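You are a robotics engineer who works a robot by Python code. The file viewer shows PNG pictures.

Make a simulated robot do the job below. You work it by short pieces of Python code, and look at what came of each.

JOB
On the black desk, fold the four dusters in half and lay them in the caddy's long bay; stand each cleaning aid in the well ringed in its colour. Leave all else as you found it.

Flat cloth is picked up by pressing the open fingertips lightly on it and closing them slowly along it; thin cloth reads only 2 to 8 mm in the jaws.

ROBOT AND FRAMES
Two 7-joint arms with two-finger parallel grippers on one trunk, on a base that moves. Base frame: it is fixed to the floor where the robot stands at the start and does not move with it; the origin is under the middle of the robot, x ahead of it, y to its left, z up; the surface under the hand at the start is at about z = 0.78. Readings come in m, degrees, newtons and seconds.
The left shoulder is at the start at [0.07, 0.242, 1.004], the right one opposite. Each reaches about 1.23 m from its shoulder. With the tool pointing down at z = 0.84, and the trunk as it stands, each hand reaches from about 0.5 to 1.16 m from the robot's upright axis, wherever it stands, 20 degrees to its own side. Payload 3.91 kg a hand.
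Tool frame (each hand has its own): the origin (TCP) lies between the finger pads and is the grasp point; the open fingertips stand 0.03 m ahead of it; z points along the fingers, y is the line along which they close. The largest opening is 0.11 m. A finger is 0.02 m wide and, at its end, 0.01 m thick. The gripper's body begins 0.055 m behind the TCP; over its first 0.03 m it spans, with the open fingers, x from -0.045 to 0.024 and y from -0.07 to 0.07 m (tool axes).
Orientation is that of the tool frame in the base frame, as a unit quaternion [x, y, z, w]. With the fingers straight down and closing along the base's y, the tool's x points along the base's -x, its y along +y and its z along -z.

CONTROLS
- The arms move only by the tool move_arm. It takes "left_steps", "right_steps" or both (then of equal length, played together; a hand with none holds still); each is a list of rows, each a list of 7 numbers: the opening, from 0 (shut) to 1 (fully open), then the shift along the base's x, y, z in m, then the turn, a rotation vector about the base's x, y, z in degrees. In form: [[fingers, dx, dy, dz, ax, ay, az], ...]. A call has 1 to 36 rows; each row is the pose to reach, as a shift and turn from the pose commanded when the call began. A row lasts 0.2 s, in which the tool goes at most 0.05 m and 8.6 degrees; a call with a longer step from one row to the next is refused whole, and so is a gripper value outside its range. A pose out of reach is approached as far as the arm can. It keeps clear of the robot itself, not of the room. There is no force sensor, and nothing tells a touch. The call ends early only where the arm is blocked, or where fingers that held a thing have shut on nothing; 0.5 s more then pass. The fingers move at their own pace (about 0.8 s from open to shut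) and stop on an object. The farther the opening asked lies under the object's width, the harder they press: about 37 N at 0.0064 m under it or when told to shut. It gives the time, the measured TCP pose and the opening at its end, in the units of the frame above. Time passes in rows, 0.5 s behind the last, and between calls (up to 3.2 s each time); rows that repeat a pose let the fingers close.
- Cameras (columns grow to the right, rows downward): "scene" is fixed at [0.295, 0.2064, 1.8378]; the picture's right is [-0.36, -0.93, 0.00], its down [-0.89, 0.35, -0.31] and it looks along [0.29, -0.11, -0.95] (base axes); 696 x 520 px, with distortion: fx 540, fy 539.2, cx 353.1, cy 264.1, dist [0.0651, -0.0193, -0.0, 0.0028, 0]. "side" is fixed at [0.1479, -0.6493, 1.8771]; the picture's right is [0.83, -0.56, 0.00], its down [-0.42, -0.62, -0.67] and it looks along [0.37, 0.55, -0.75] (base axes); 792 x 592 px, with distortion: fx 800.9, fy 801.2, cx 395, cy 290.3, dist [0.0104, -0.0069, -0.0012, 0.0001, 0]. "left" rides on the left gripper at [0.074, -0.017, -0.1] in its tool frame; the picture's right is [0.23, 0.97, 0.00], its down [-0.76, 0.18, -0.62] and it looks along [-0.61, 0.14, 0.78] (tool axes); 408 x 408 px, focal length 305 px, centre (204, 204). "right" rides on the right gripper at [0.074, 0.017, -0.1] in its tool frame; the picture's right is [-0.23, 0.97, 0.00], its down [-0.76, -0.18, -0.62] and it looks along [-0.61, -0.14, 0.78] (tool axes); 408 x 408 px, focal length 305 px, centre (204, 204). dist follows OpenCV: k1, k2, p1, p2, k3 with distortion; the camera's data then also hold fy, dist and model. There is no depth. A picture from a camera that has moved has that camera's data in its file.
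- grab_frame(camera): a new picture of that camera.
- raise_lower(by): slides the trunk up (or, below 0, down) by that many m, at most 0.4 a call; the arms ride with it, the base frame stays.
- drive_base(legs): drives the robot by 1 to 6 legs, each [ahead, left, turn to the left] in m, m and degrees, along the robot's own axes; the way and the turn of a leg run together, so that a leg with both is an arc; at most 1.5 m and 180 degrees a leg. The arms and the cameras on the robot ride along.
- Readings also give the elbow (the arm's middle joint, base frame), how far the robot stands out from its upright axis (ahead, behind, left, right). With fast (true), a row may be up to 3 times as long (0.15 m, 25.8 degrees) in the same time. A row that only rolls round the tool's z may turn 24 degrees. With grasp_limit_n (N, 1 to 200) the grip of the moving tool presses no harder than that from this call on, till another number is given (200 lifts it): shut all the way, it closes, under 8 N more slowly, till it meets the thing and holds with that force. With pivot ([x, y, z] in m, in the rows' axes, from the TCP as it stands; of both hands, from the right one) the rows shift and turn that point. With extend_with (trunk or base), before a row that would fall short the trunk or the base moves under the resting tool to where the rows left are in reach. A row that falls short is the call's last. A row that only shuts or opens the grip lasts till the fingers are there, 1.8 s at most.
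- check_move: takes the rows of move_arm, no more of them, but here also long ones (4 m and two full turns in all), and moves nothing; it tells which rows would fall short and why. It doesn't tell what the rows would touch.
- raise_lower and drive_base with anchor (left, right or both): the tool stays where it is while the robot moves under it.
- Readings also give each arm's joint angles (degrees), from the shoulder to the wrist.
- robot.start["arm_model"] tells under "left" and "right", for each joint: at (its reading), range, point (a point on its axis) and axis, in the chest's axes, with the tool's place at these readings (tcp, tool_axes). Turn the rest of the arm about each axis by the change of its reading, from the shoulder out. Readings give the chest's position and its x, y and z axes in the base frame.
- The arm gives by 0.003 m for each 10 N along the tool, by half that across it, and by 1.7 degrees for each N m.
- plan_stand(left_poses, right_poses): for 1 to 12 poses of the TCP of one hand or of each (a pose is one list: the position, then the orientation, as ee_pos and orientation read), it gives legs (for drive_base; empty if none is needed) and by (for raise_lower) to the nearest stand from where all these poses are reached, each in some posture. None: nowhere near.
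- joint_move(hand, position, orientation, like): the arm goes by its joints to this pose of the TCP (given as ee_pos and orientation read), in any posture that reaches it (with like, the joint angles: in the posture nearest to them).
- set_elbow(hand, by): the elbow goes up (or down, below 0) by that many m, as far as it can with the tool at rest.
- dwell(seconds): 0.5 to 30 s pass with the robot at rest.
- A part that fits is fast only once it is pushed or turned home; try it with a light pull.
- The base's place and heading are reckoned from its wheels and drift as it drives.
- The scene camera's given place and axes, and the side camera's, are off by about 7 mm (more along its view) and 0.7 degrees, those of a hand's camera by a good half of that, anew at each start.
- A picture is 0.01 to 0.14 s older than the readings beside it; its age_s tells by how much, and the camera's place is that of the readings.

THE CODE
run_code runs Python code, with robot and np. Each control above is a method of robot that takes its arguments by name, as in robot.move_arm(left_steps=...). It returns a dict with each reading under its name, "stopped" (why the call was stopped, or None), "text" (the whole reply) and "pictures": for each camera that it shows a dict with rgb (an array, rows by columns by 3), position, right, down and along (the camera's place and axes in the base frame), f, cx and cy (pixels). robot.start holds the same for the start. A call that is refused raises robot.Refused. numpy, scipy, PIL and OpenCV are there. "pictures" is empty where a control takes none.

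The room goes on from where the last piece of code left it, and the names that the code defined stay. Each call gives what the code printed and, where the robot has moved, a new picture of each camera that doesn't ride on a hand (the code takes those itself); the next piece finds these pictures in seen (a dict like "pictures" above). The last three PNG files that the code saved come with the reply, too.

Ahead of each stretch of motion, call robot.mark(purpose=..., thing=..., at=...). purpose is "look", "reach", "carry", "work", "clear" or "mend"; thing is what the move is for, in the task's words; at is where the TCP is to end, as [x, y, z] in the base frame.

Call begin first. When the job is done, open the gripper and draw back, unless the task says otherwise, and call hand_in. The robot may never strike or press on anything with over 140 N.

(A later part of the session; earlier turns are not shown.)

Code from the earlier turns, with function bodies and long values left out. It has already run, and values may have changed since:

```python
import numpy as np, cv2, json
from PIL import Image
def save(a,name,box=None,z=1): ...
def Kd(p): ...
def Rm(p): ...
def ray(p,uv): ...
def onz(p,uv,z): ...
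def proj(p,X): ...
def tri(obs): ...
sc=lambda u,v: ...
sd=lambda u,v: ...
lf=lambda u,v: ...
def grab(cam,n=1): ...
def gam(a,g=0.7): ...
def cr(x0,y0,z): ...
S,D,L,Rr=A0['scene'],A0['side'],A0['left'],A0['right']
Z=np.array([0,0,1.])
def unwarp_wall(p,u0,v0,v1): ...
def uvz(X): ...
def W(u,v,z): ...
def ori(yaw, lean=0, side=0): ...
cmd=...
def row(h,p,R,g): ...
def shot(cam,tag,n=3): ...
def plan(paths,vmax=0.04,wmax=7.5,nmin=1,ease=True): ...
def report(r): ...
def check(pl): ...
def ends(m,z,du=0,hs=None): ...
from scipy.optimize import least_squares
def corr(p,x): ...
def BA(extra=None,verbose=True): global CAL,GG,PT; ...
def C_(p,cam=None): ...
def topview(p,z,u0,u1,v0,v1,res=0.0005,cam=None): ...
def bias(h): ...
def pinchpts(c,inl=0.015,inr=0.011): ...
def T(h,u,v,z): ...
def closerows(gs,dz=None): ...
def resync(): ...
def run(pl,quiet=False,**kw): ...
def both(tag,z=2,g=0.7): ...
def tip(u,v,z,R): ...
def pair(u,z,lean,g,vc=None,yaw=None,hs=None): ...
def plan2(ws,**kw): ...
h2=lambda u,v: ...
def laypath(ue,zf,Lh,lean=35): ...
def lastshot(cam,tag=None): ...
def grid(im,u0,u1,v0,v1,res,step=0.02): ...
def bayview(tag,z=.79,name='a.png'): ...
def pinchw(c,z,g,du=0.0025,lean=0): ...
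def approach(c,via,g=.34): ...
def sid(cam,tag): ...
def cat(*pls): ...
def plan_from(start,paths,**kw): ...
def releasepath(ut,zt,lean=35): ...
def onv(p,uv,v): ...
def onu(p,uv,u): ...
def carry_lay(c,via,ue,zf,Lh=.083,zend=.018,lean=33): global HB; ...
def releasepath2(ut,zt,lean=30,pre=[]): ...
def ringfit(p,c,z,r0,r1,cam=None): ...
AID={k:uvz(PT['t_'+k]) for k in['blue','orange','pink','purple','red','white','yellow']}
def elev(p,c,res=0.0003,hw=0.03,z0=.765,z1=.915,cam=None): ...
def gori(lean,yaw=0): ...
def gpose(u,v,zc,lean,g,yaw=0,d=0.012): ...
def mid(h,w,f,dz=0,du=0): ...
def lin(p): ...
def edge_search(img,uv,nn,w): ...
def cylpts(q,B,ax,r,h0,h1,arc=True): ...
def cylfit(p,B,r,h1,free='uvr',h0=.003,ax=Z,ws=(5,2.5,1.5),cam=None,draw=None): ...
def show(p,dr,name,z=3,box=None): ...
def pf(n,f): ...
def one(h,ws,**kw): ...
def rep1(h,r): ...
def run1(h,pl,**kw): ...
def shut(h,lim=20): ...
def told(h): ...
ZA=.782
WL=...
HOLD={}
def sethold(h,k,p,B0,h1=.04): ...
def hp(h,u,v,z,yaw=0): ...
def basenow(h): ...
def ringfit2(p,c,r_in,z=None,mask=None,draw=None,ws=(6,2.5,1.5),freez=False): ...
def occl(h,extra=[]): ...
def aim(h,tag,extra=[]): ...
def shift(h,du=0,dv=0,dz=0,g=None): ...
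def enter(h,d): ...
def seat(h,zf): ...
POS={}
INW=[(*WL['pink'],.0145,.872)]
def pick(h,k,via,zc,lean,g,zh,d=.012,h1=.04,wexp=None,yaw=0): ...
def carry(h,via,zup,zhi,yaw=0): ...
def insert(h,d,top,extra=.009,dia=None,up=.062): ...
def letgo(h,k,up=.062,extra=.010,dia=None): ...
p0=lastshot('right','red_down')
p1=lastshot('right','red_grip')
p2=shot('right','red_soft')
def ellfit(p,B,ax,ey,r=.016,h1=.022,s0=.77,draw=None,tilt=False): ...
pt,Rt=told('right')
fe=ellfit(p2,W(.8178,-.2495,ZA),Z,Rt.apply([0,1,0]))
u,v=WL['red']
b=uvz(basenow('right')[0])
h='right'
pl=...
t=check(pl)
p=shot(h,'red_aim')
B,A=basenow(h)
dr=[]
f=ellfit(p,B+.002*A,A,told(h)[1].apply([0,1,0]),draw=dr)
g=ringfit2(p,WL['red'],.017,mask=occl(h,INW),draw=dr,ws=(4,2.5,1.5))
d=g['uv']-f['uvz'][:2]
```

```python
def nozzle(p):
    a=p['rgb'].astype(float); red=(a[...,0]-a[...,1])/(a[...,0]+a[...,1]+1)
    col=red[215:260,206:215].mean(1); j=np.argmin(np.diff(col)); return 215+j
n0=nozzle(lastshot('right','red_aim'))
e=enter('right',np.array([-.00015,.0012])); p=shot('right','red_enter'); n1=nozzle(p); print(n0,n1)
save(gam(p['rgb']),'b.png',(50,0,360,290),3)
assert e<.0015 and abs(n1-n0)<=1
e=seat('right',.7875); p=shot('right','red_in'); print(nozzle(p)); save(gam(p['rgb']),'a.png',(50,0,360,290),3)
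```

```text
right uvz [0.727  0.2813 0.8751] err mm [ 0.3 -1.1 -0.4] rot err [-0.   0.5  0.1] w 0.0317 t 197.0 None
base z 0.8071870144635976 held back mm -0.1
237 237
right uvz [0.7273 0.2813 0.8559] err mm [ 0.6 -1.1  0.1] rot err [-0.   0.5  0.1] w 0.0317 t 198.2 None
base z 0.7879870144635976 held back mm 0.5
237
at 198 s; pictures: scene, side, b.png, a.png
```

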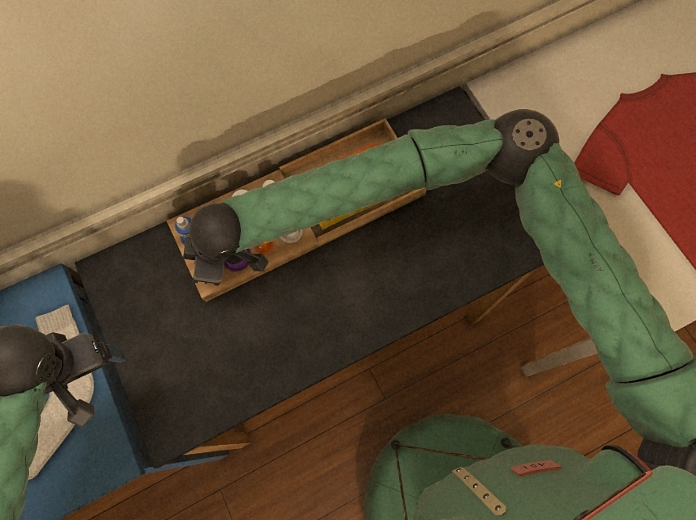

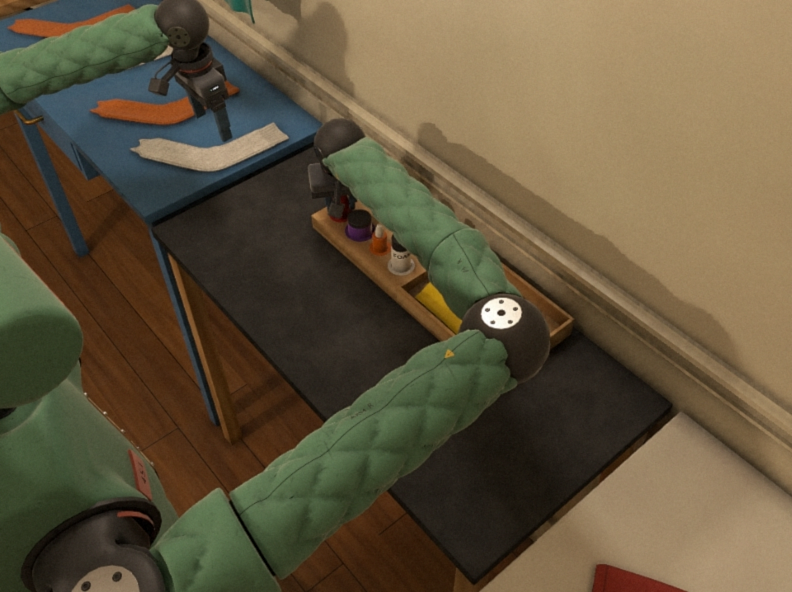

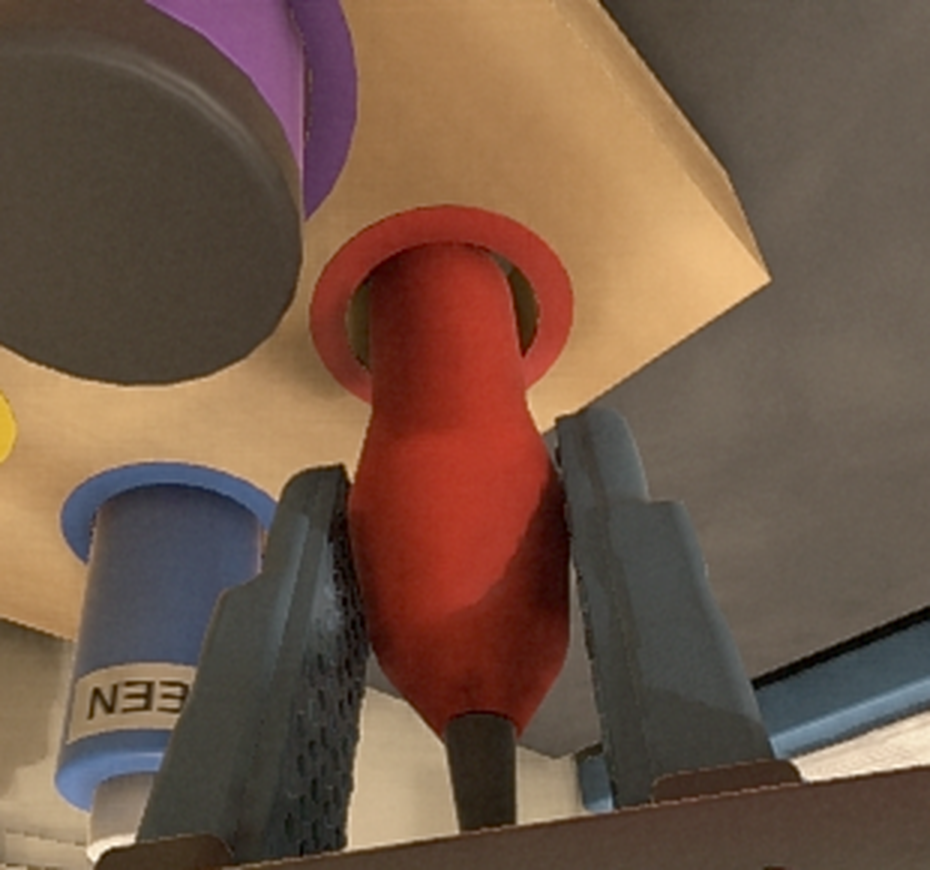

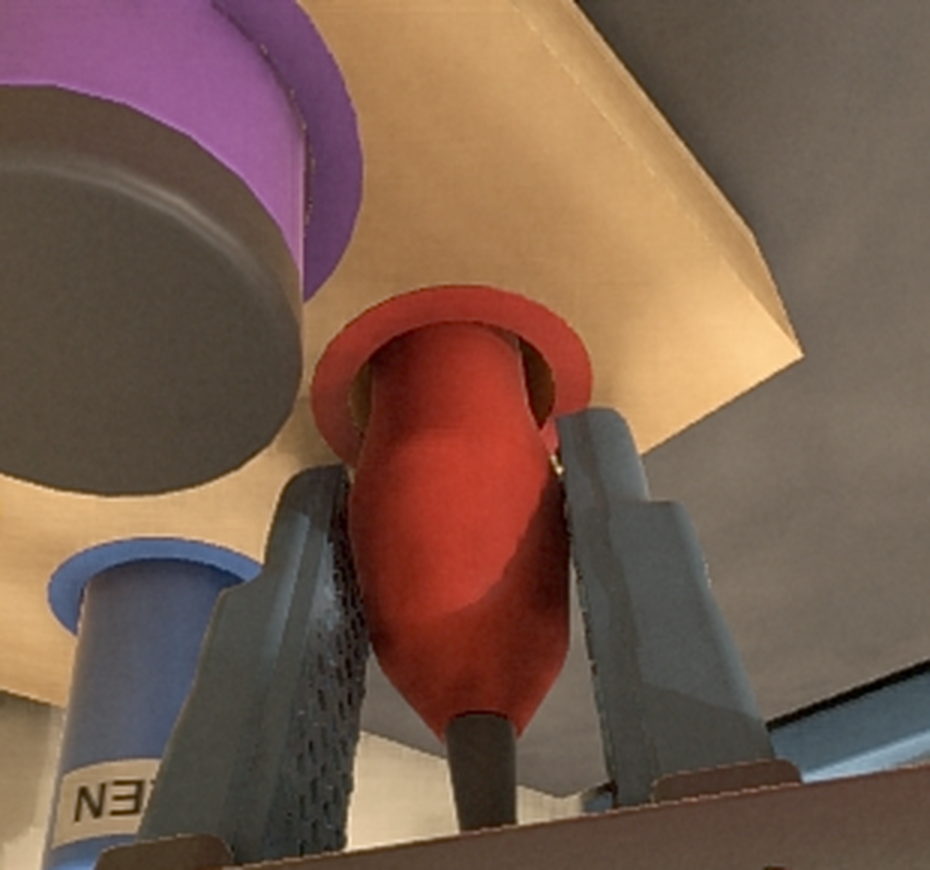

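```python
r=letgo('right','red',up=.10,extra=.013,dia=.04)
p=shot('right','red_out'); save(gam(p['rgb']),'c.png',None,2)
endp=(W(.60,-.27,.975),gori(15,55),.9)
pl=one('right',[(W(.665,.12,.975),gori(18,58),.65),endp]); t=check(pl); print(t); assert 'every row' in t
robot.mark(purpose='clear',thing='caddy',at=[float(x) for x in endp[0]])
r=run(pl,grasp_limit_n=200)
Sf=shot('scene','end',4); Df=shot('side','end',4); Rf=shot('right','end')
save(gam(Sf['rgb']),'a.png',(150,105,445,315),4.5)
save(np.hstack([np.array(Image.fromarray(gam(Df['rgb'])).crop((295,145,590,400)).resize((944,816),Image.LANCZOS)),np.array(Image.fromarray(gam(Rf['rgb'])).resize((816,816),Image.LANCZOS))]),'b.png')
```

```text
right uvz [0.7251 0.2821 0.956 ] err mm [ 0.3 -0.4  0.2] rot err [-0.2  0.1  0.2] w 0.0525 t 200.3 None
every row is in reach
left uvz [0.6001 0.4992 0.9898] err mm [ 0.1 -0.8 -0.2] rot err [ 0.  -0.1  0.1] w 0.0838 q [111.7, 89.7, -90.3, 120.9, 98.5, -104.7, 38.3] elb [0.107, 0.783, 1.021]
right uvz [ 0.6    -0.2714  0.9758] err mm [ 0.  -1.4  0.8] rot err [-0.  0. -0.] w 0.0995 q [82.0, 56.1, -60.7, 125.1, -82.9, 96.1, -172.0] elb [0.398, -0.673, 0.979]
t 204.3 stopped None chest [0.0069, 0.0014, 1.0062] base [-0.0, -0.0009, 0.0]
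at 204 s; pictures: scene, side, c.png, a.png, b.png
```

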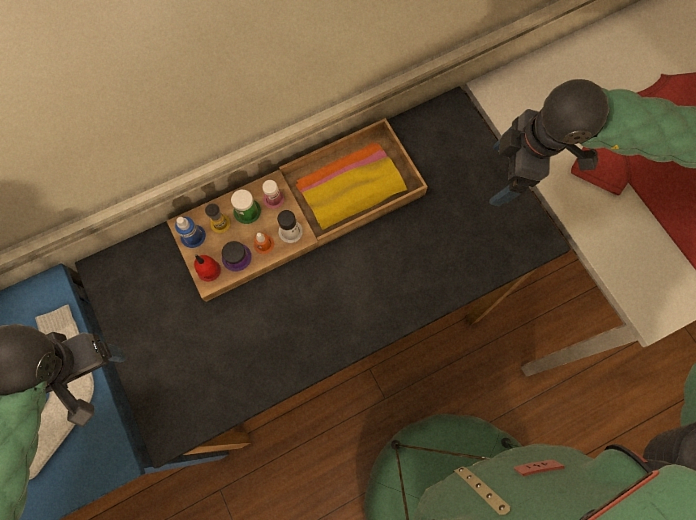

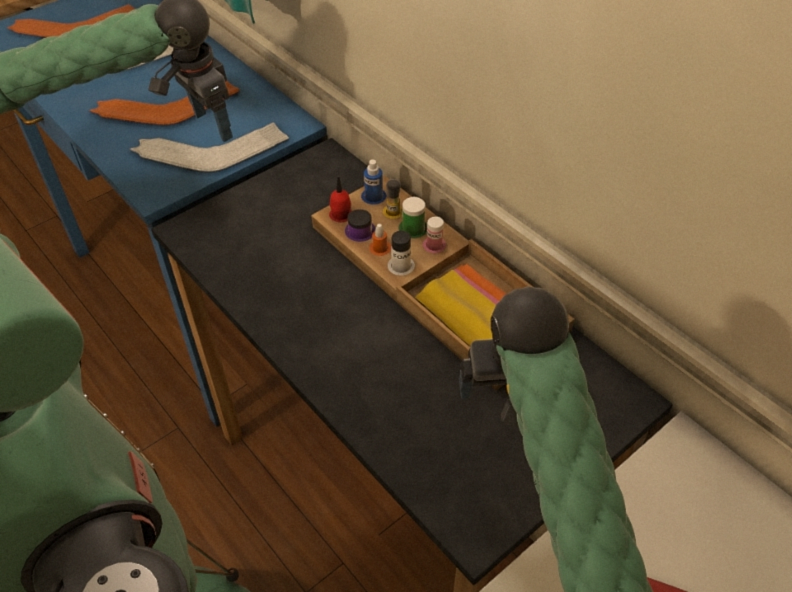

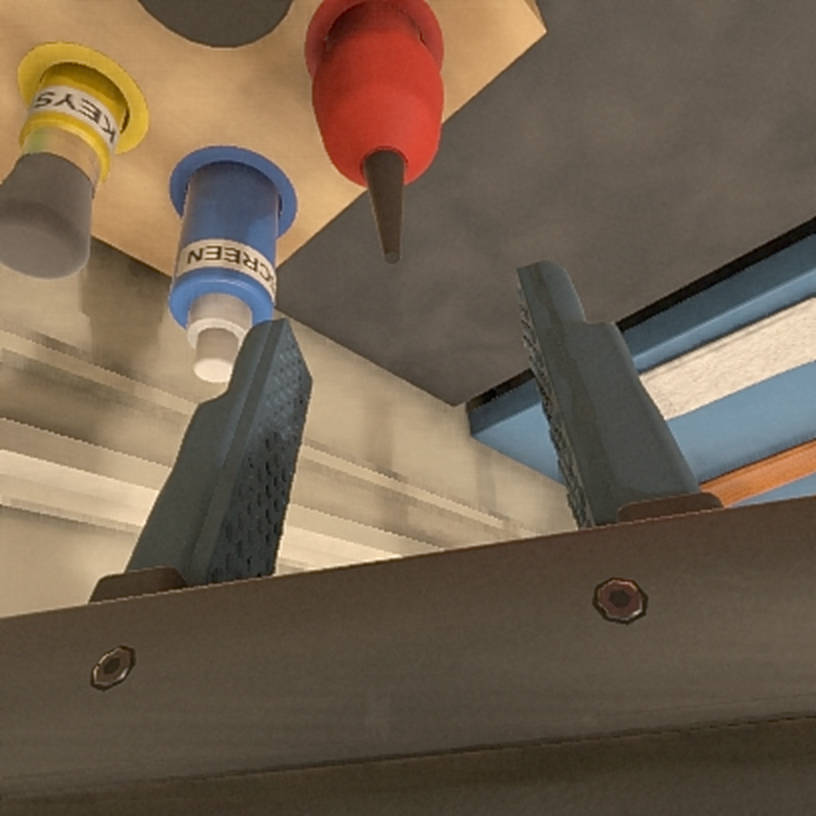

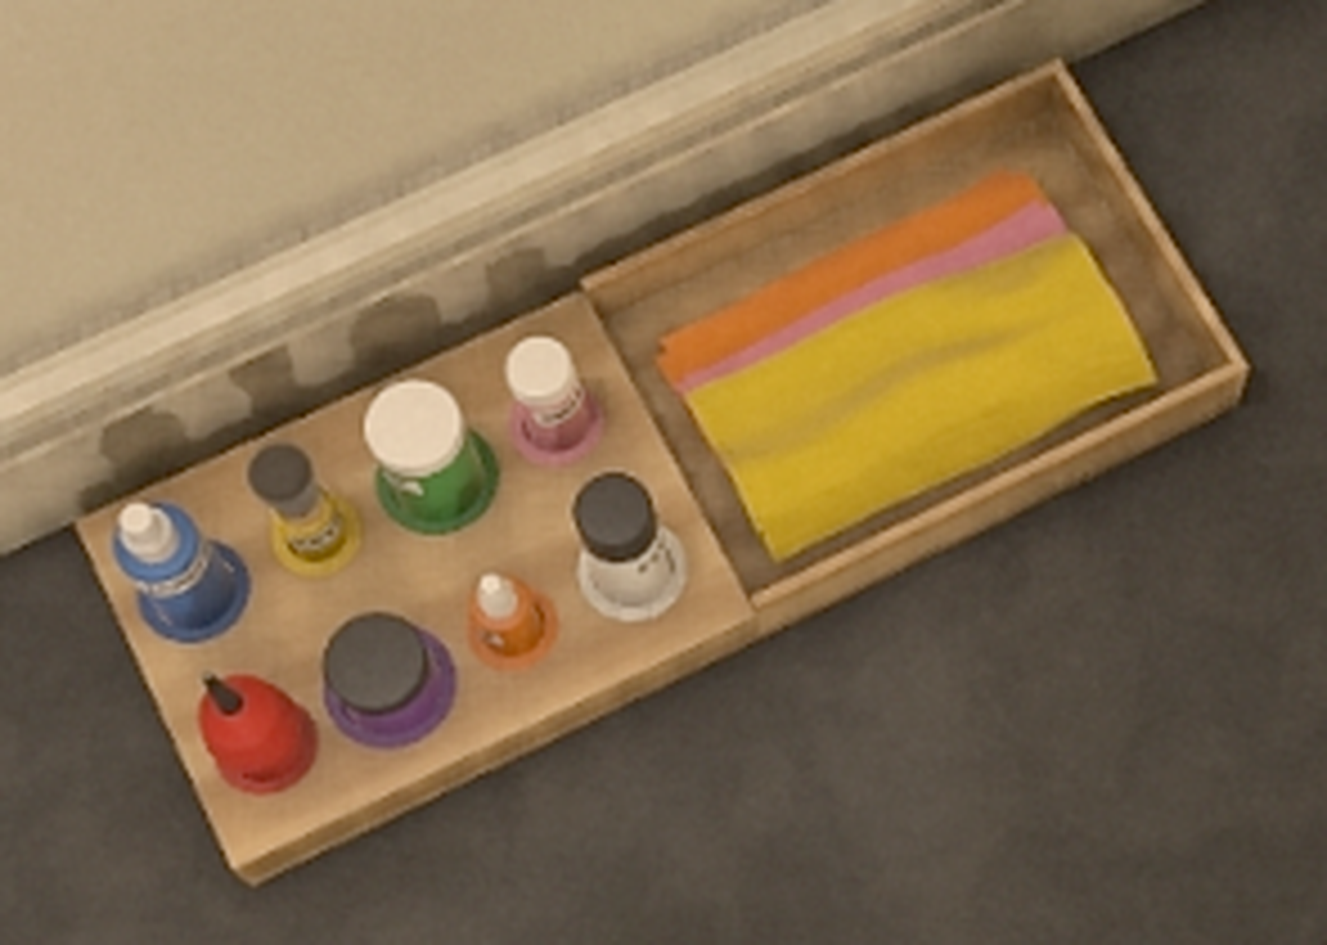

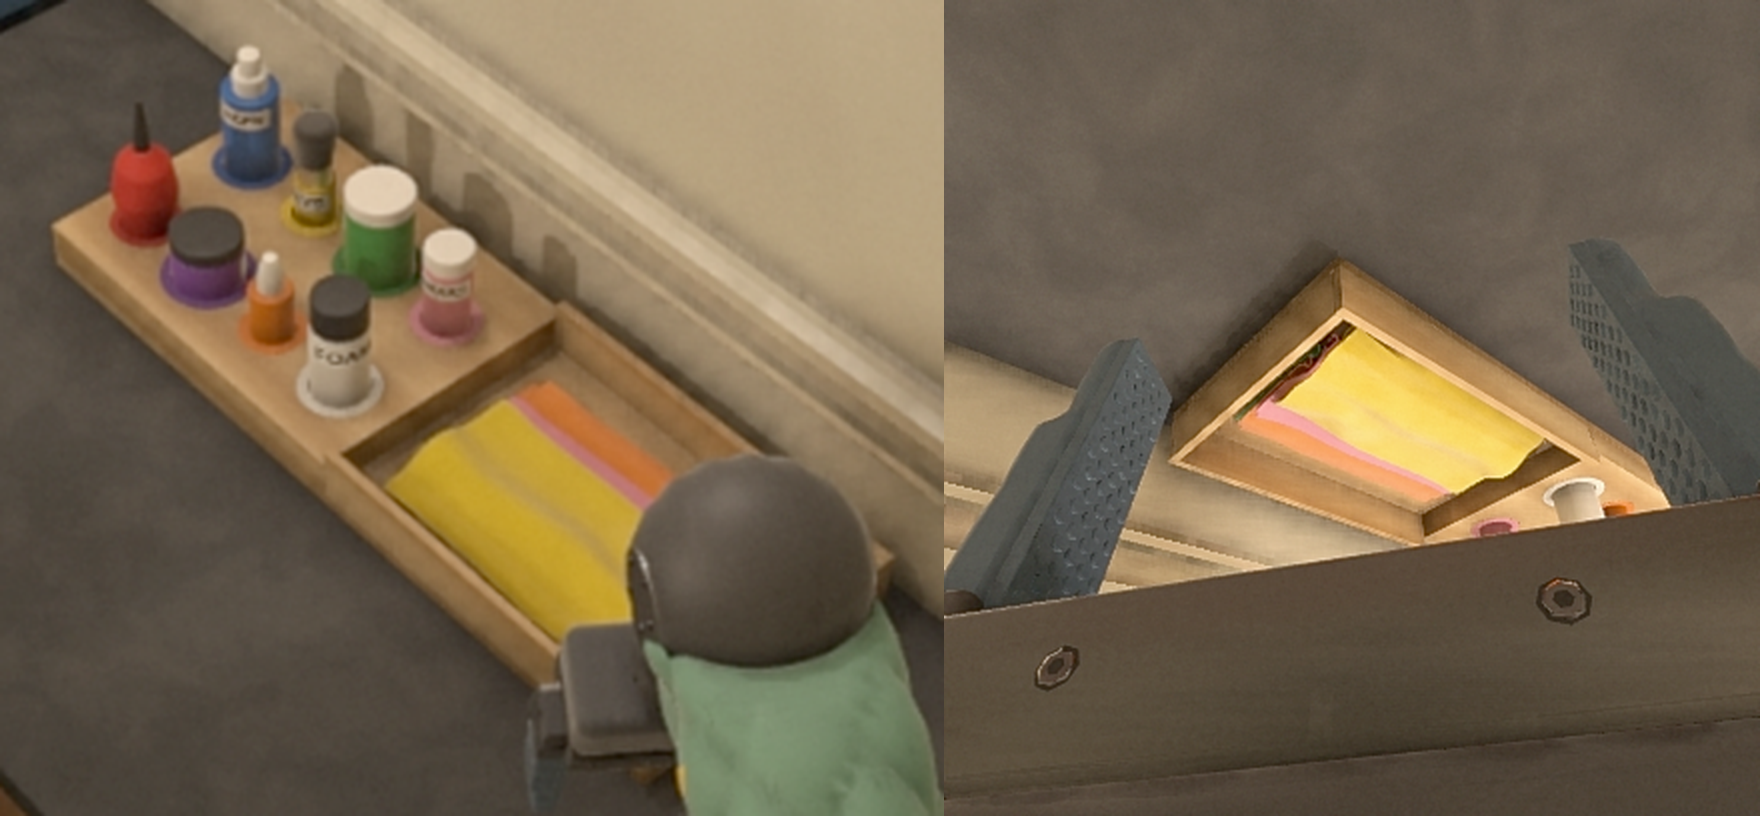

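```python
cs=cr(150,105,4.5); cd=cr(295,145,3.2)
tp={'blue':(cs(137,519),cd(249,55)),'yellow':(cs(279,472),cd(315,125)),'green':(cs(413,424),cd(380,188)),'pink':(cs(539,365),cd(449,245)),'red':(cs(208,681),cd(139,104)),'purple':(cs(374,659),cd(206,229)),'orange':(cs(491,583),cd(270,258)),'white':(cs(613,508),cd(339,293))}
for k,(a,b) in tp.items():
    X,e=tri([(C_(Sf),a),(C_(Df),b)]); x=uvz(X); print(k,'top',x,'off well mm',np.round(1000*(x[:2]-WL[k]),1),'rise mm',round(1000*(x[2]-AID[k][2]),1))
print('caddy corners now',uvz(onz(C_(Sf),cs(1060,58),.8227)),uvz(onz(C_(Sf),cs(1251,367),.8221)),'start',uvz(PT['cad_fr_top']),uvz(PT['cad_nr_top']))
save(np.hstack([np.array(Image.fromarray(gam(lastshot('right','pink_hover')['rgb'],.9)).crop((328,20,408,185)).resize((480,990),Image.LANCZOS)),np.array(Image.fromarray(gam(Rf['rgb'],1.1)).crop((135,150,225,240)).resize((990,990),Image.LANCZOS))]),'a.png')
save(np.vstack([np.hstack([S['rgb'],Sf['rgb']])]),'b.png')
```

```text
blue top [0.8114 0.287  0.8973] off well mm [-0.3 -0.7] rise mm 7.8
yellow top [0.8125 0.2271 0.8816] off well mm [ 0.5 -0.6] rise mm 7.8
green top [0.8112 0.167  0.8741] off well mm [-0.8 -0.1] rise mm 7.8
pink top [0.8118 0.1066 0.8729] off well mm [-0.4 -0.5] rise mm 9.1
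red top [0.7291 0.2871 0.9042] off well mm [-0.7 -0.1] rise mm 4.9
purple top [0.7292 0.2266 0.8491] off well mm [-1.3 -0.9] rise mm 9.6
orange top [0.73   0.1674 0.8687] off well mm [-1.5  0.4] rise mm 8.2
white top [0.7304 0.1073 0.8857] off well mm [-1.   0.3] rise mm 10.2
caddy corners now [ 0.8705 -0.1871  0.8227] [ 0.6866 -0.1886  0.8221] start [ 0.8692 -0.1872  0.8227] [ 0.6877 -0.1879  0.8221]
at 204 s; pictures: a.png, b.png
```

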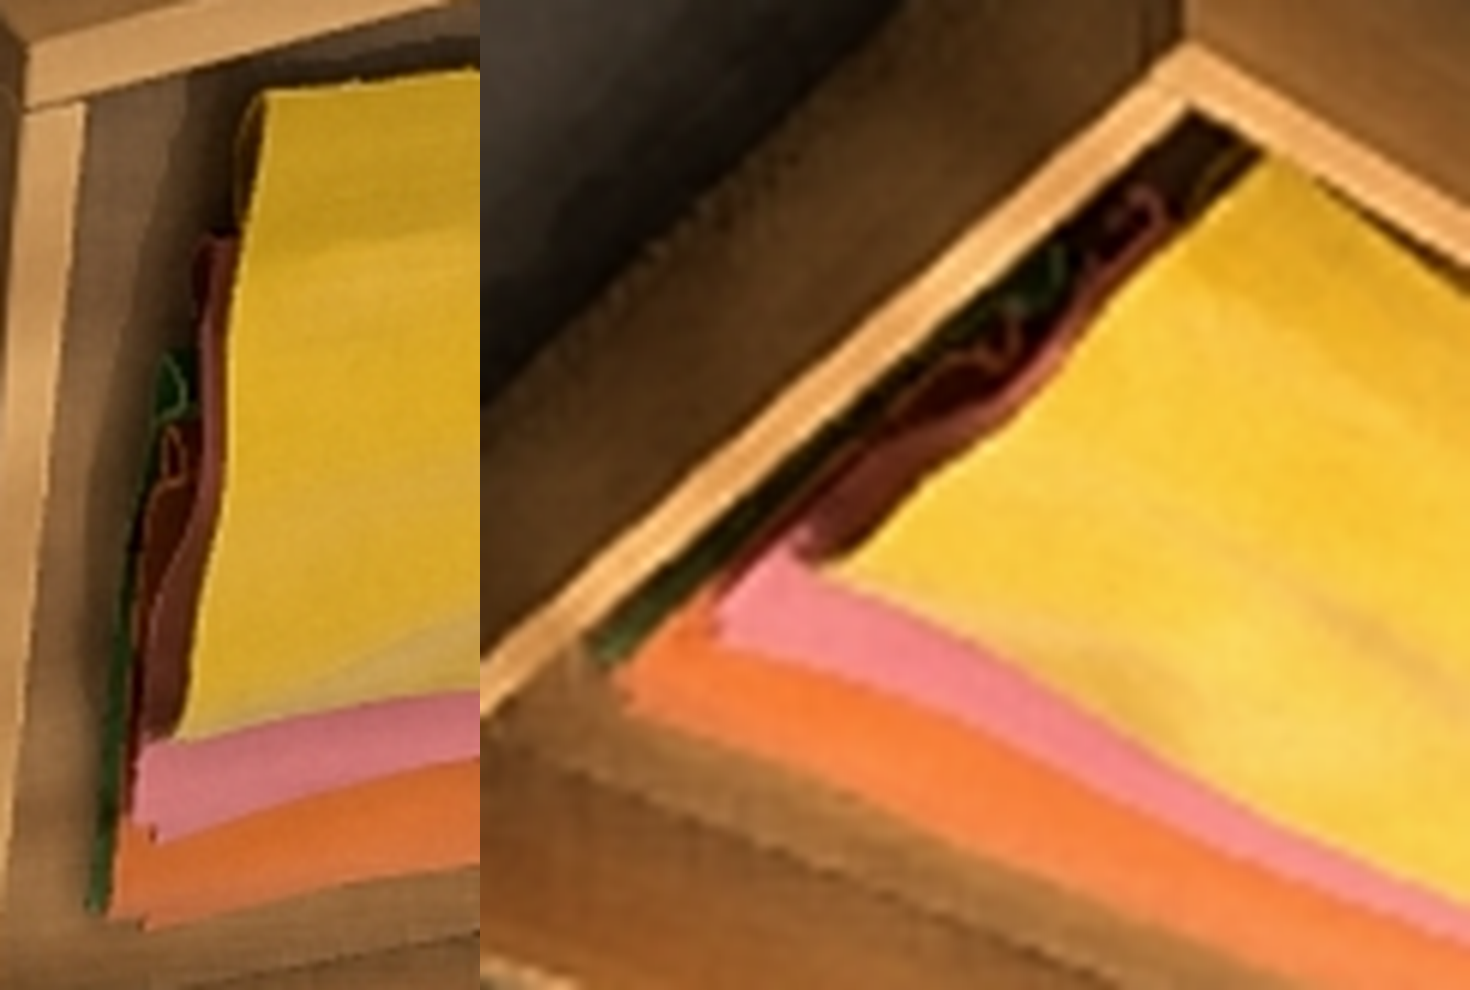

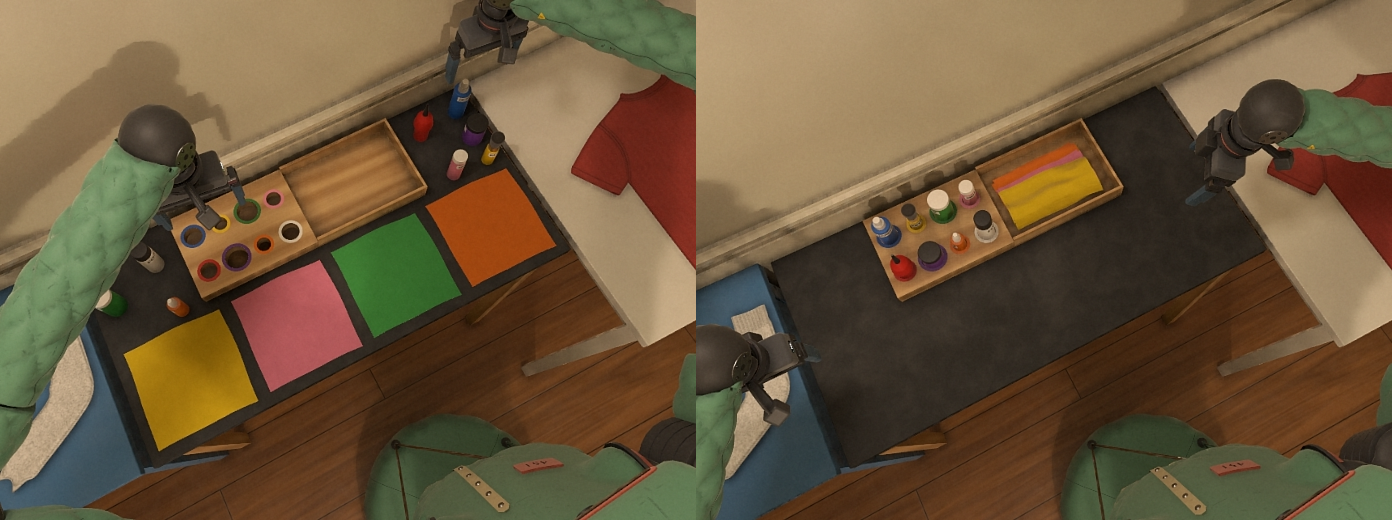

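Request:
hand_in()

```text
Handed in.
```

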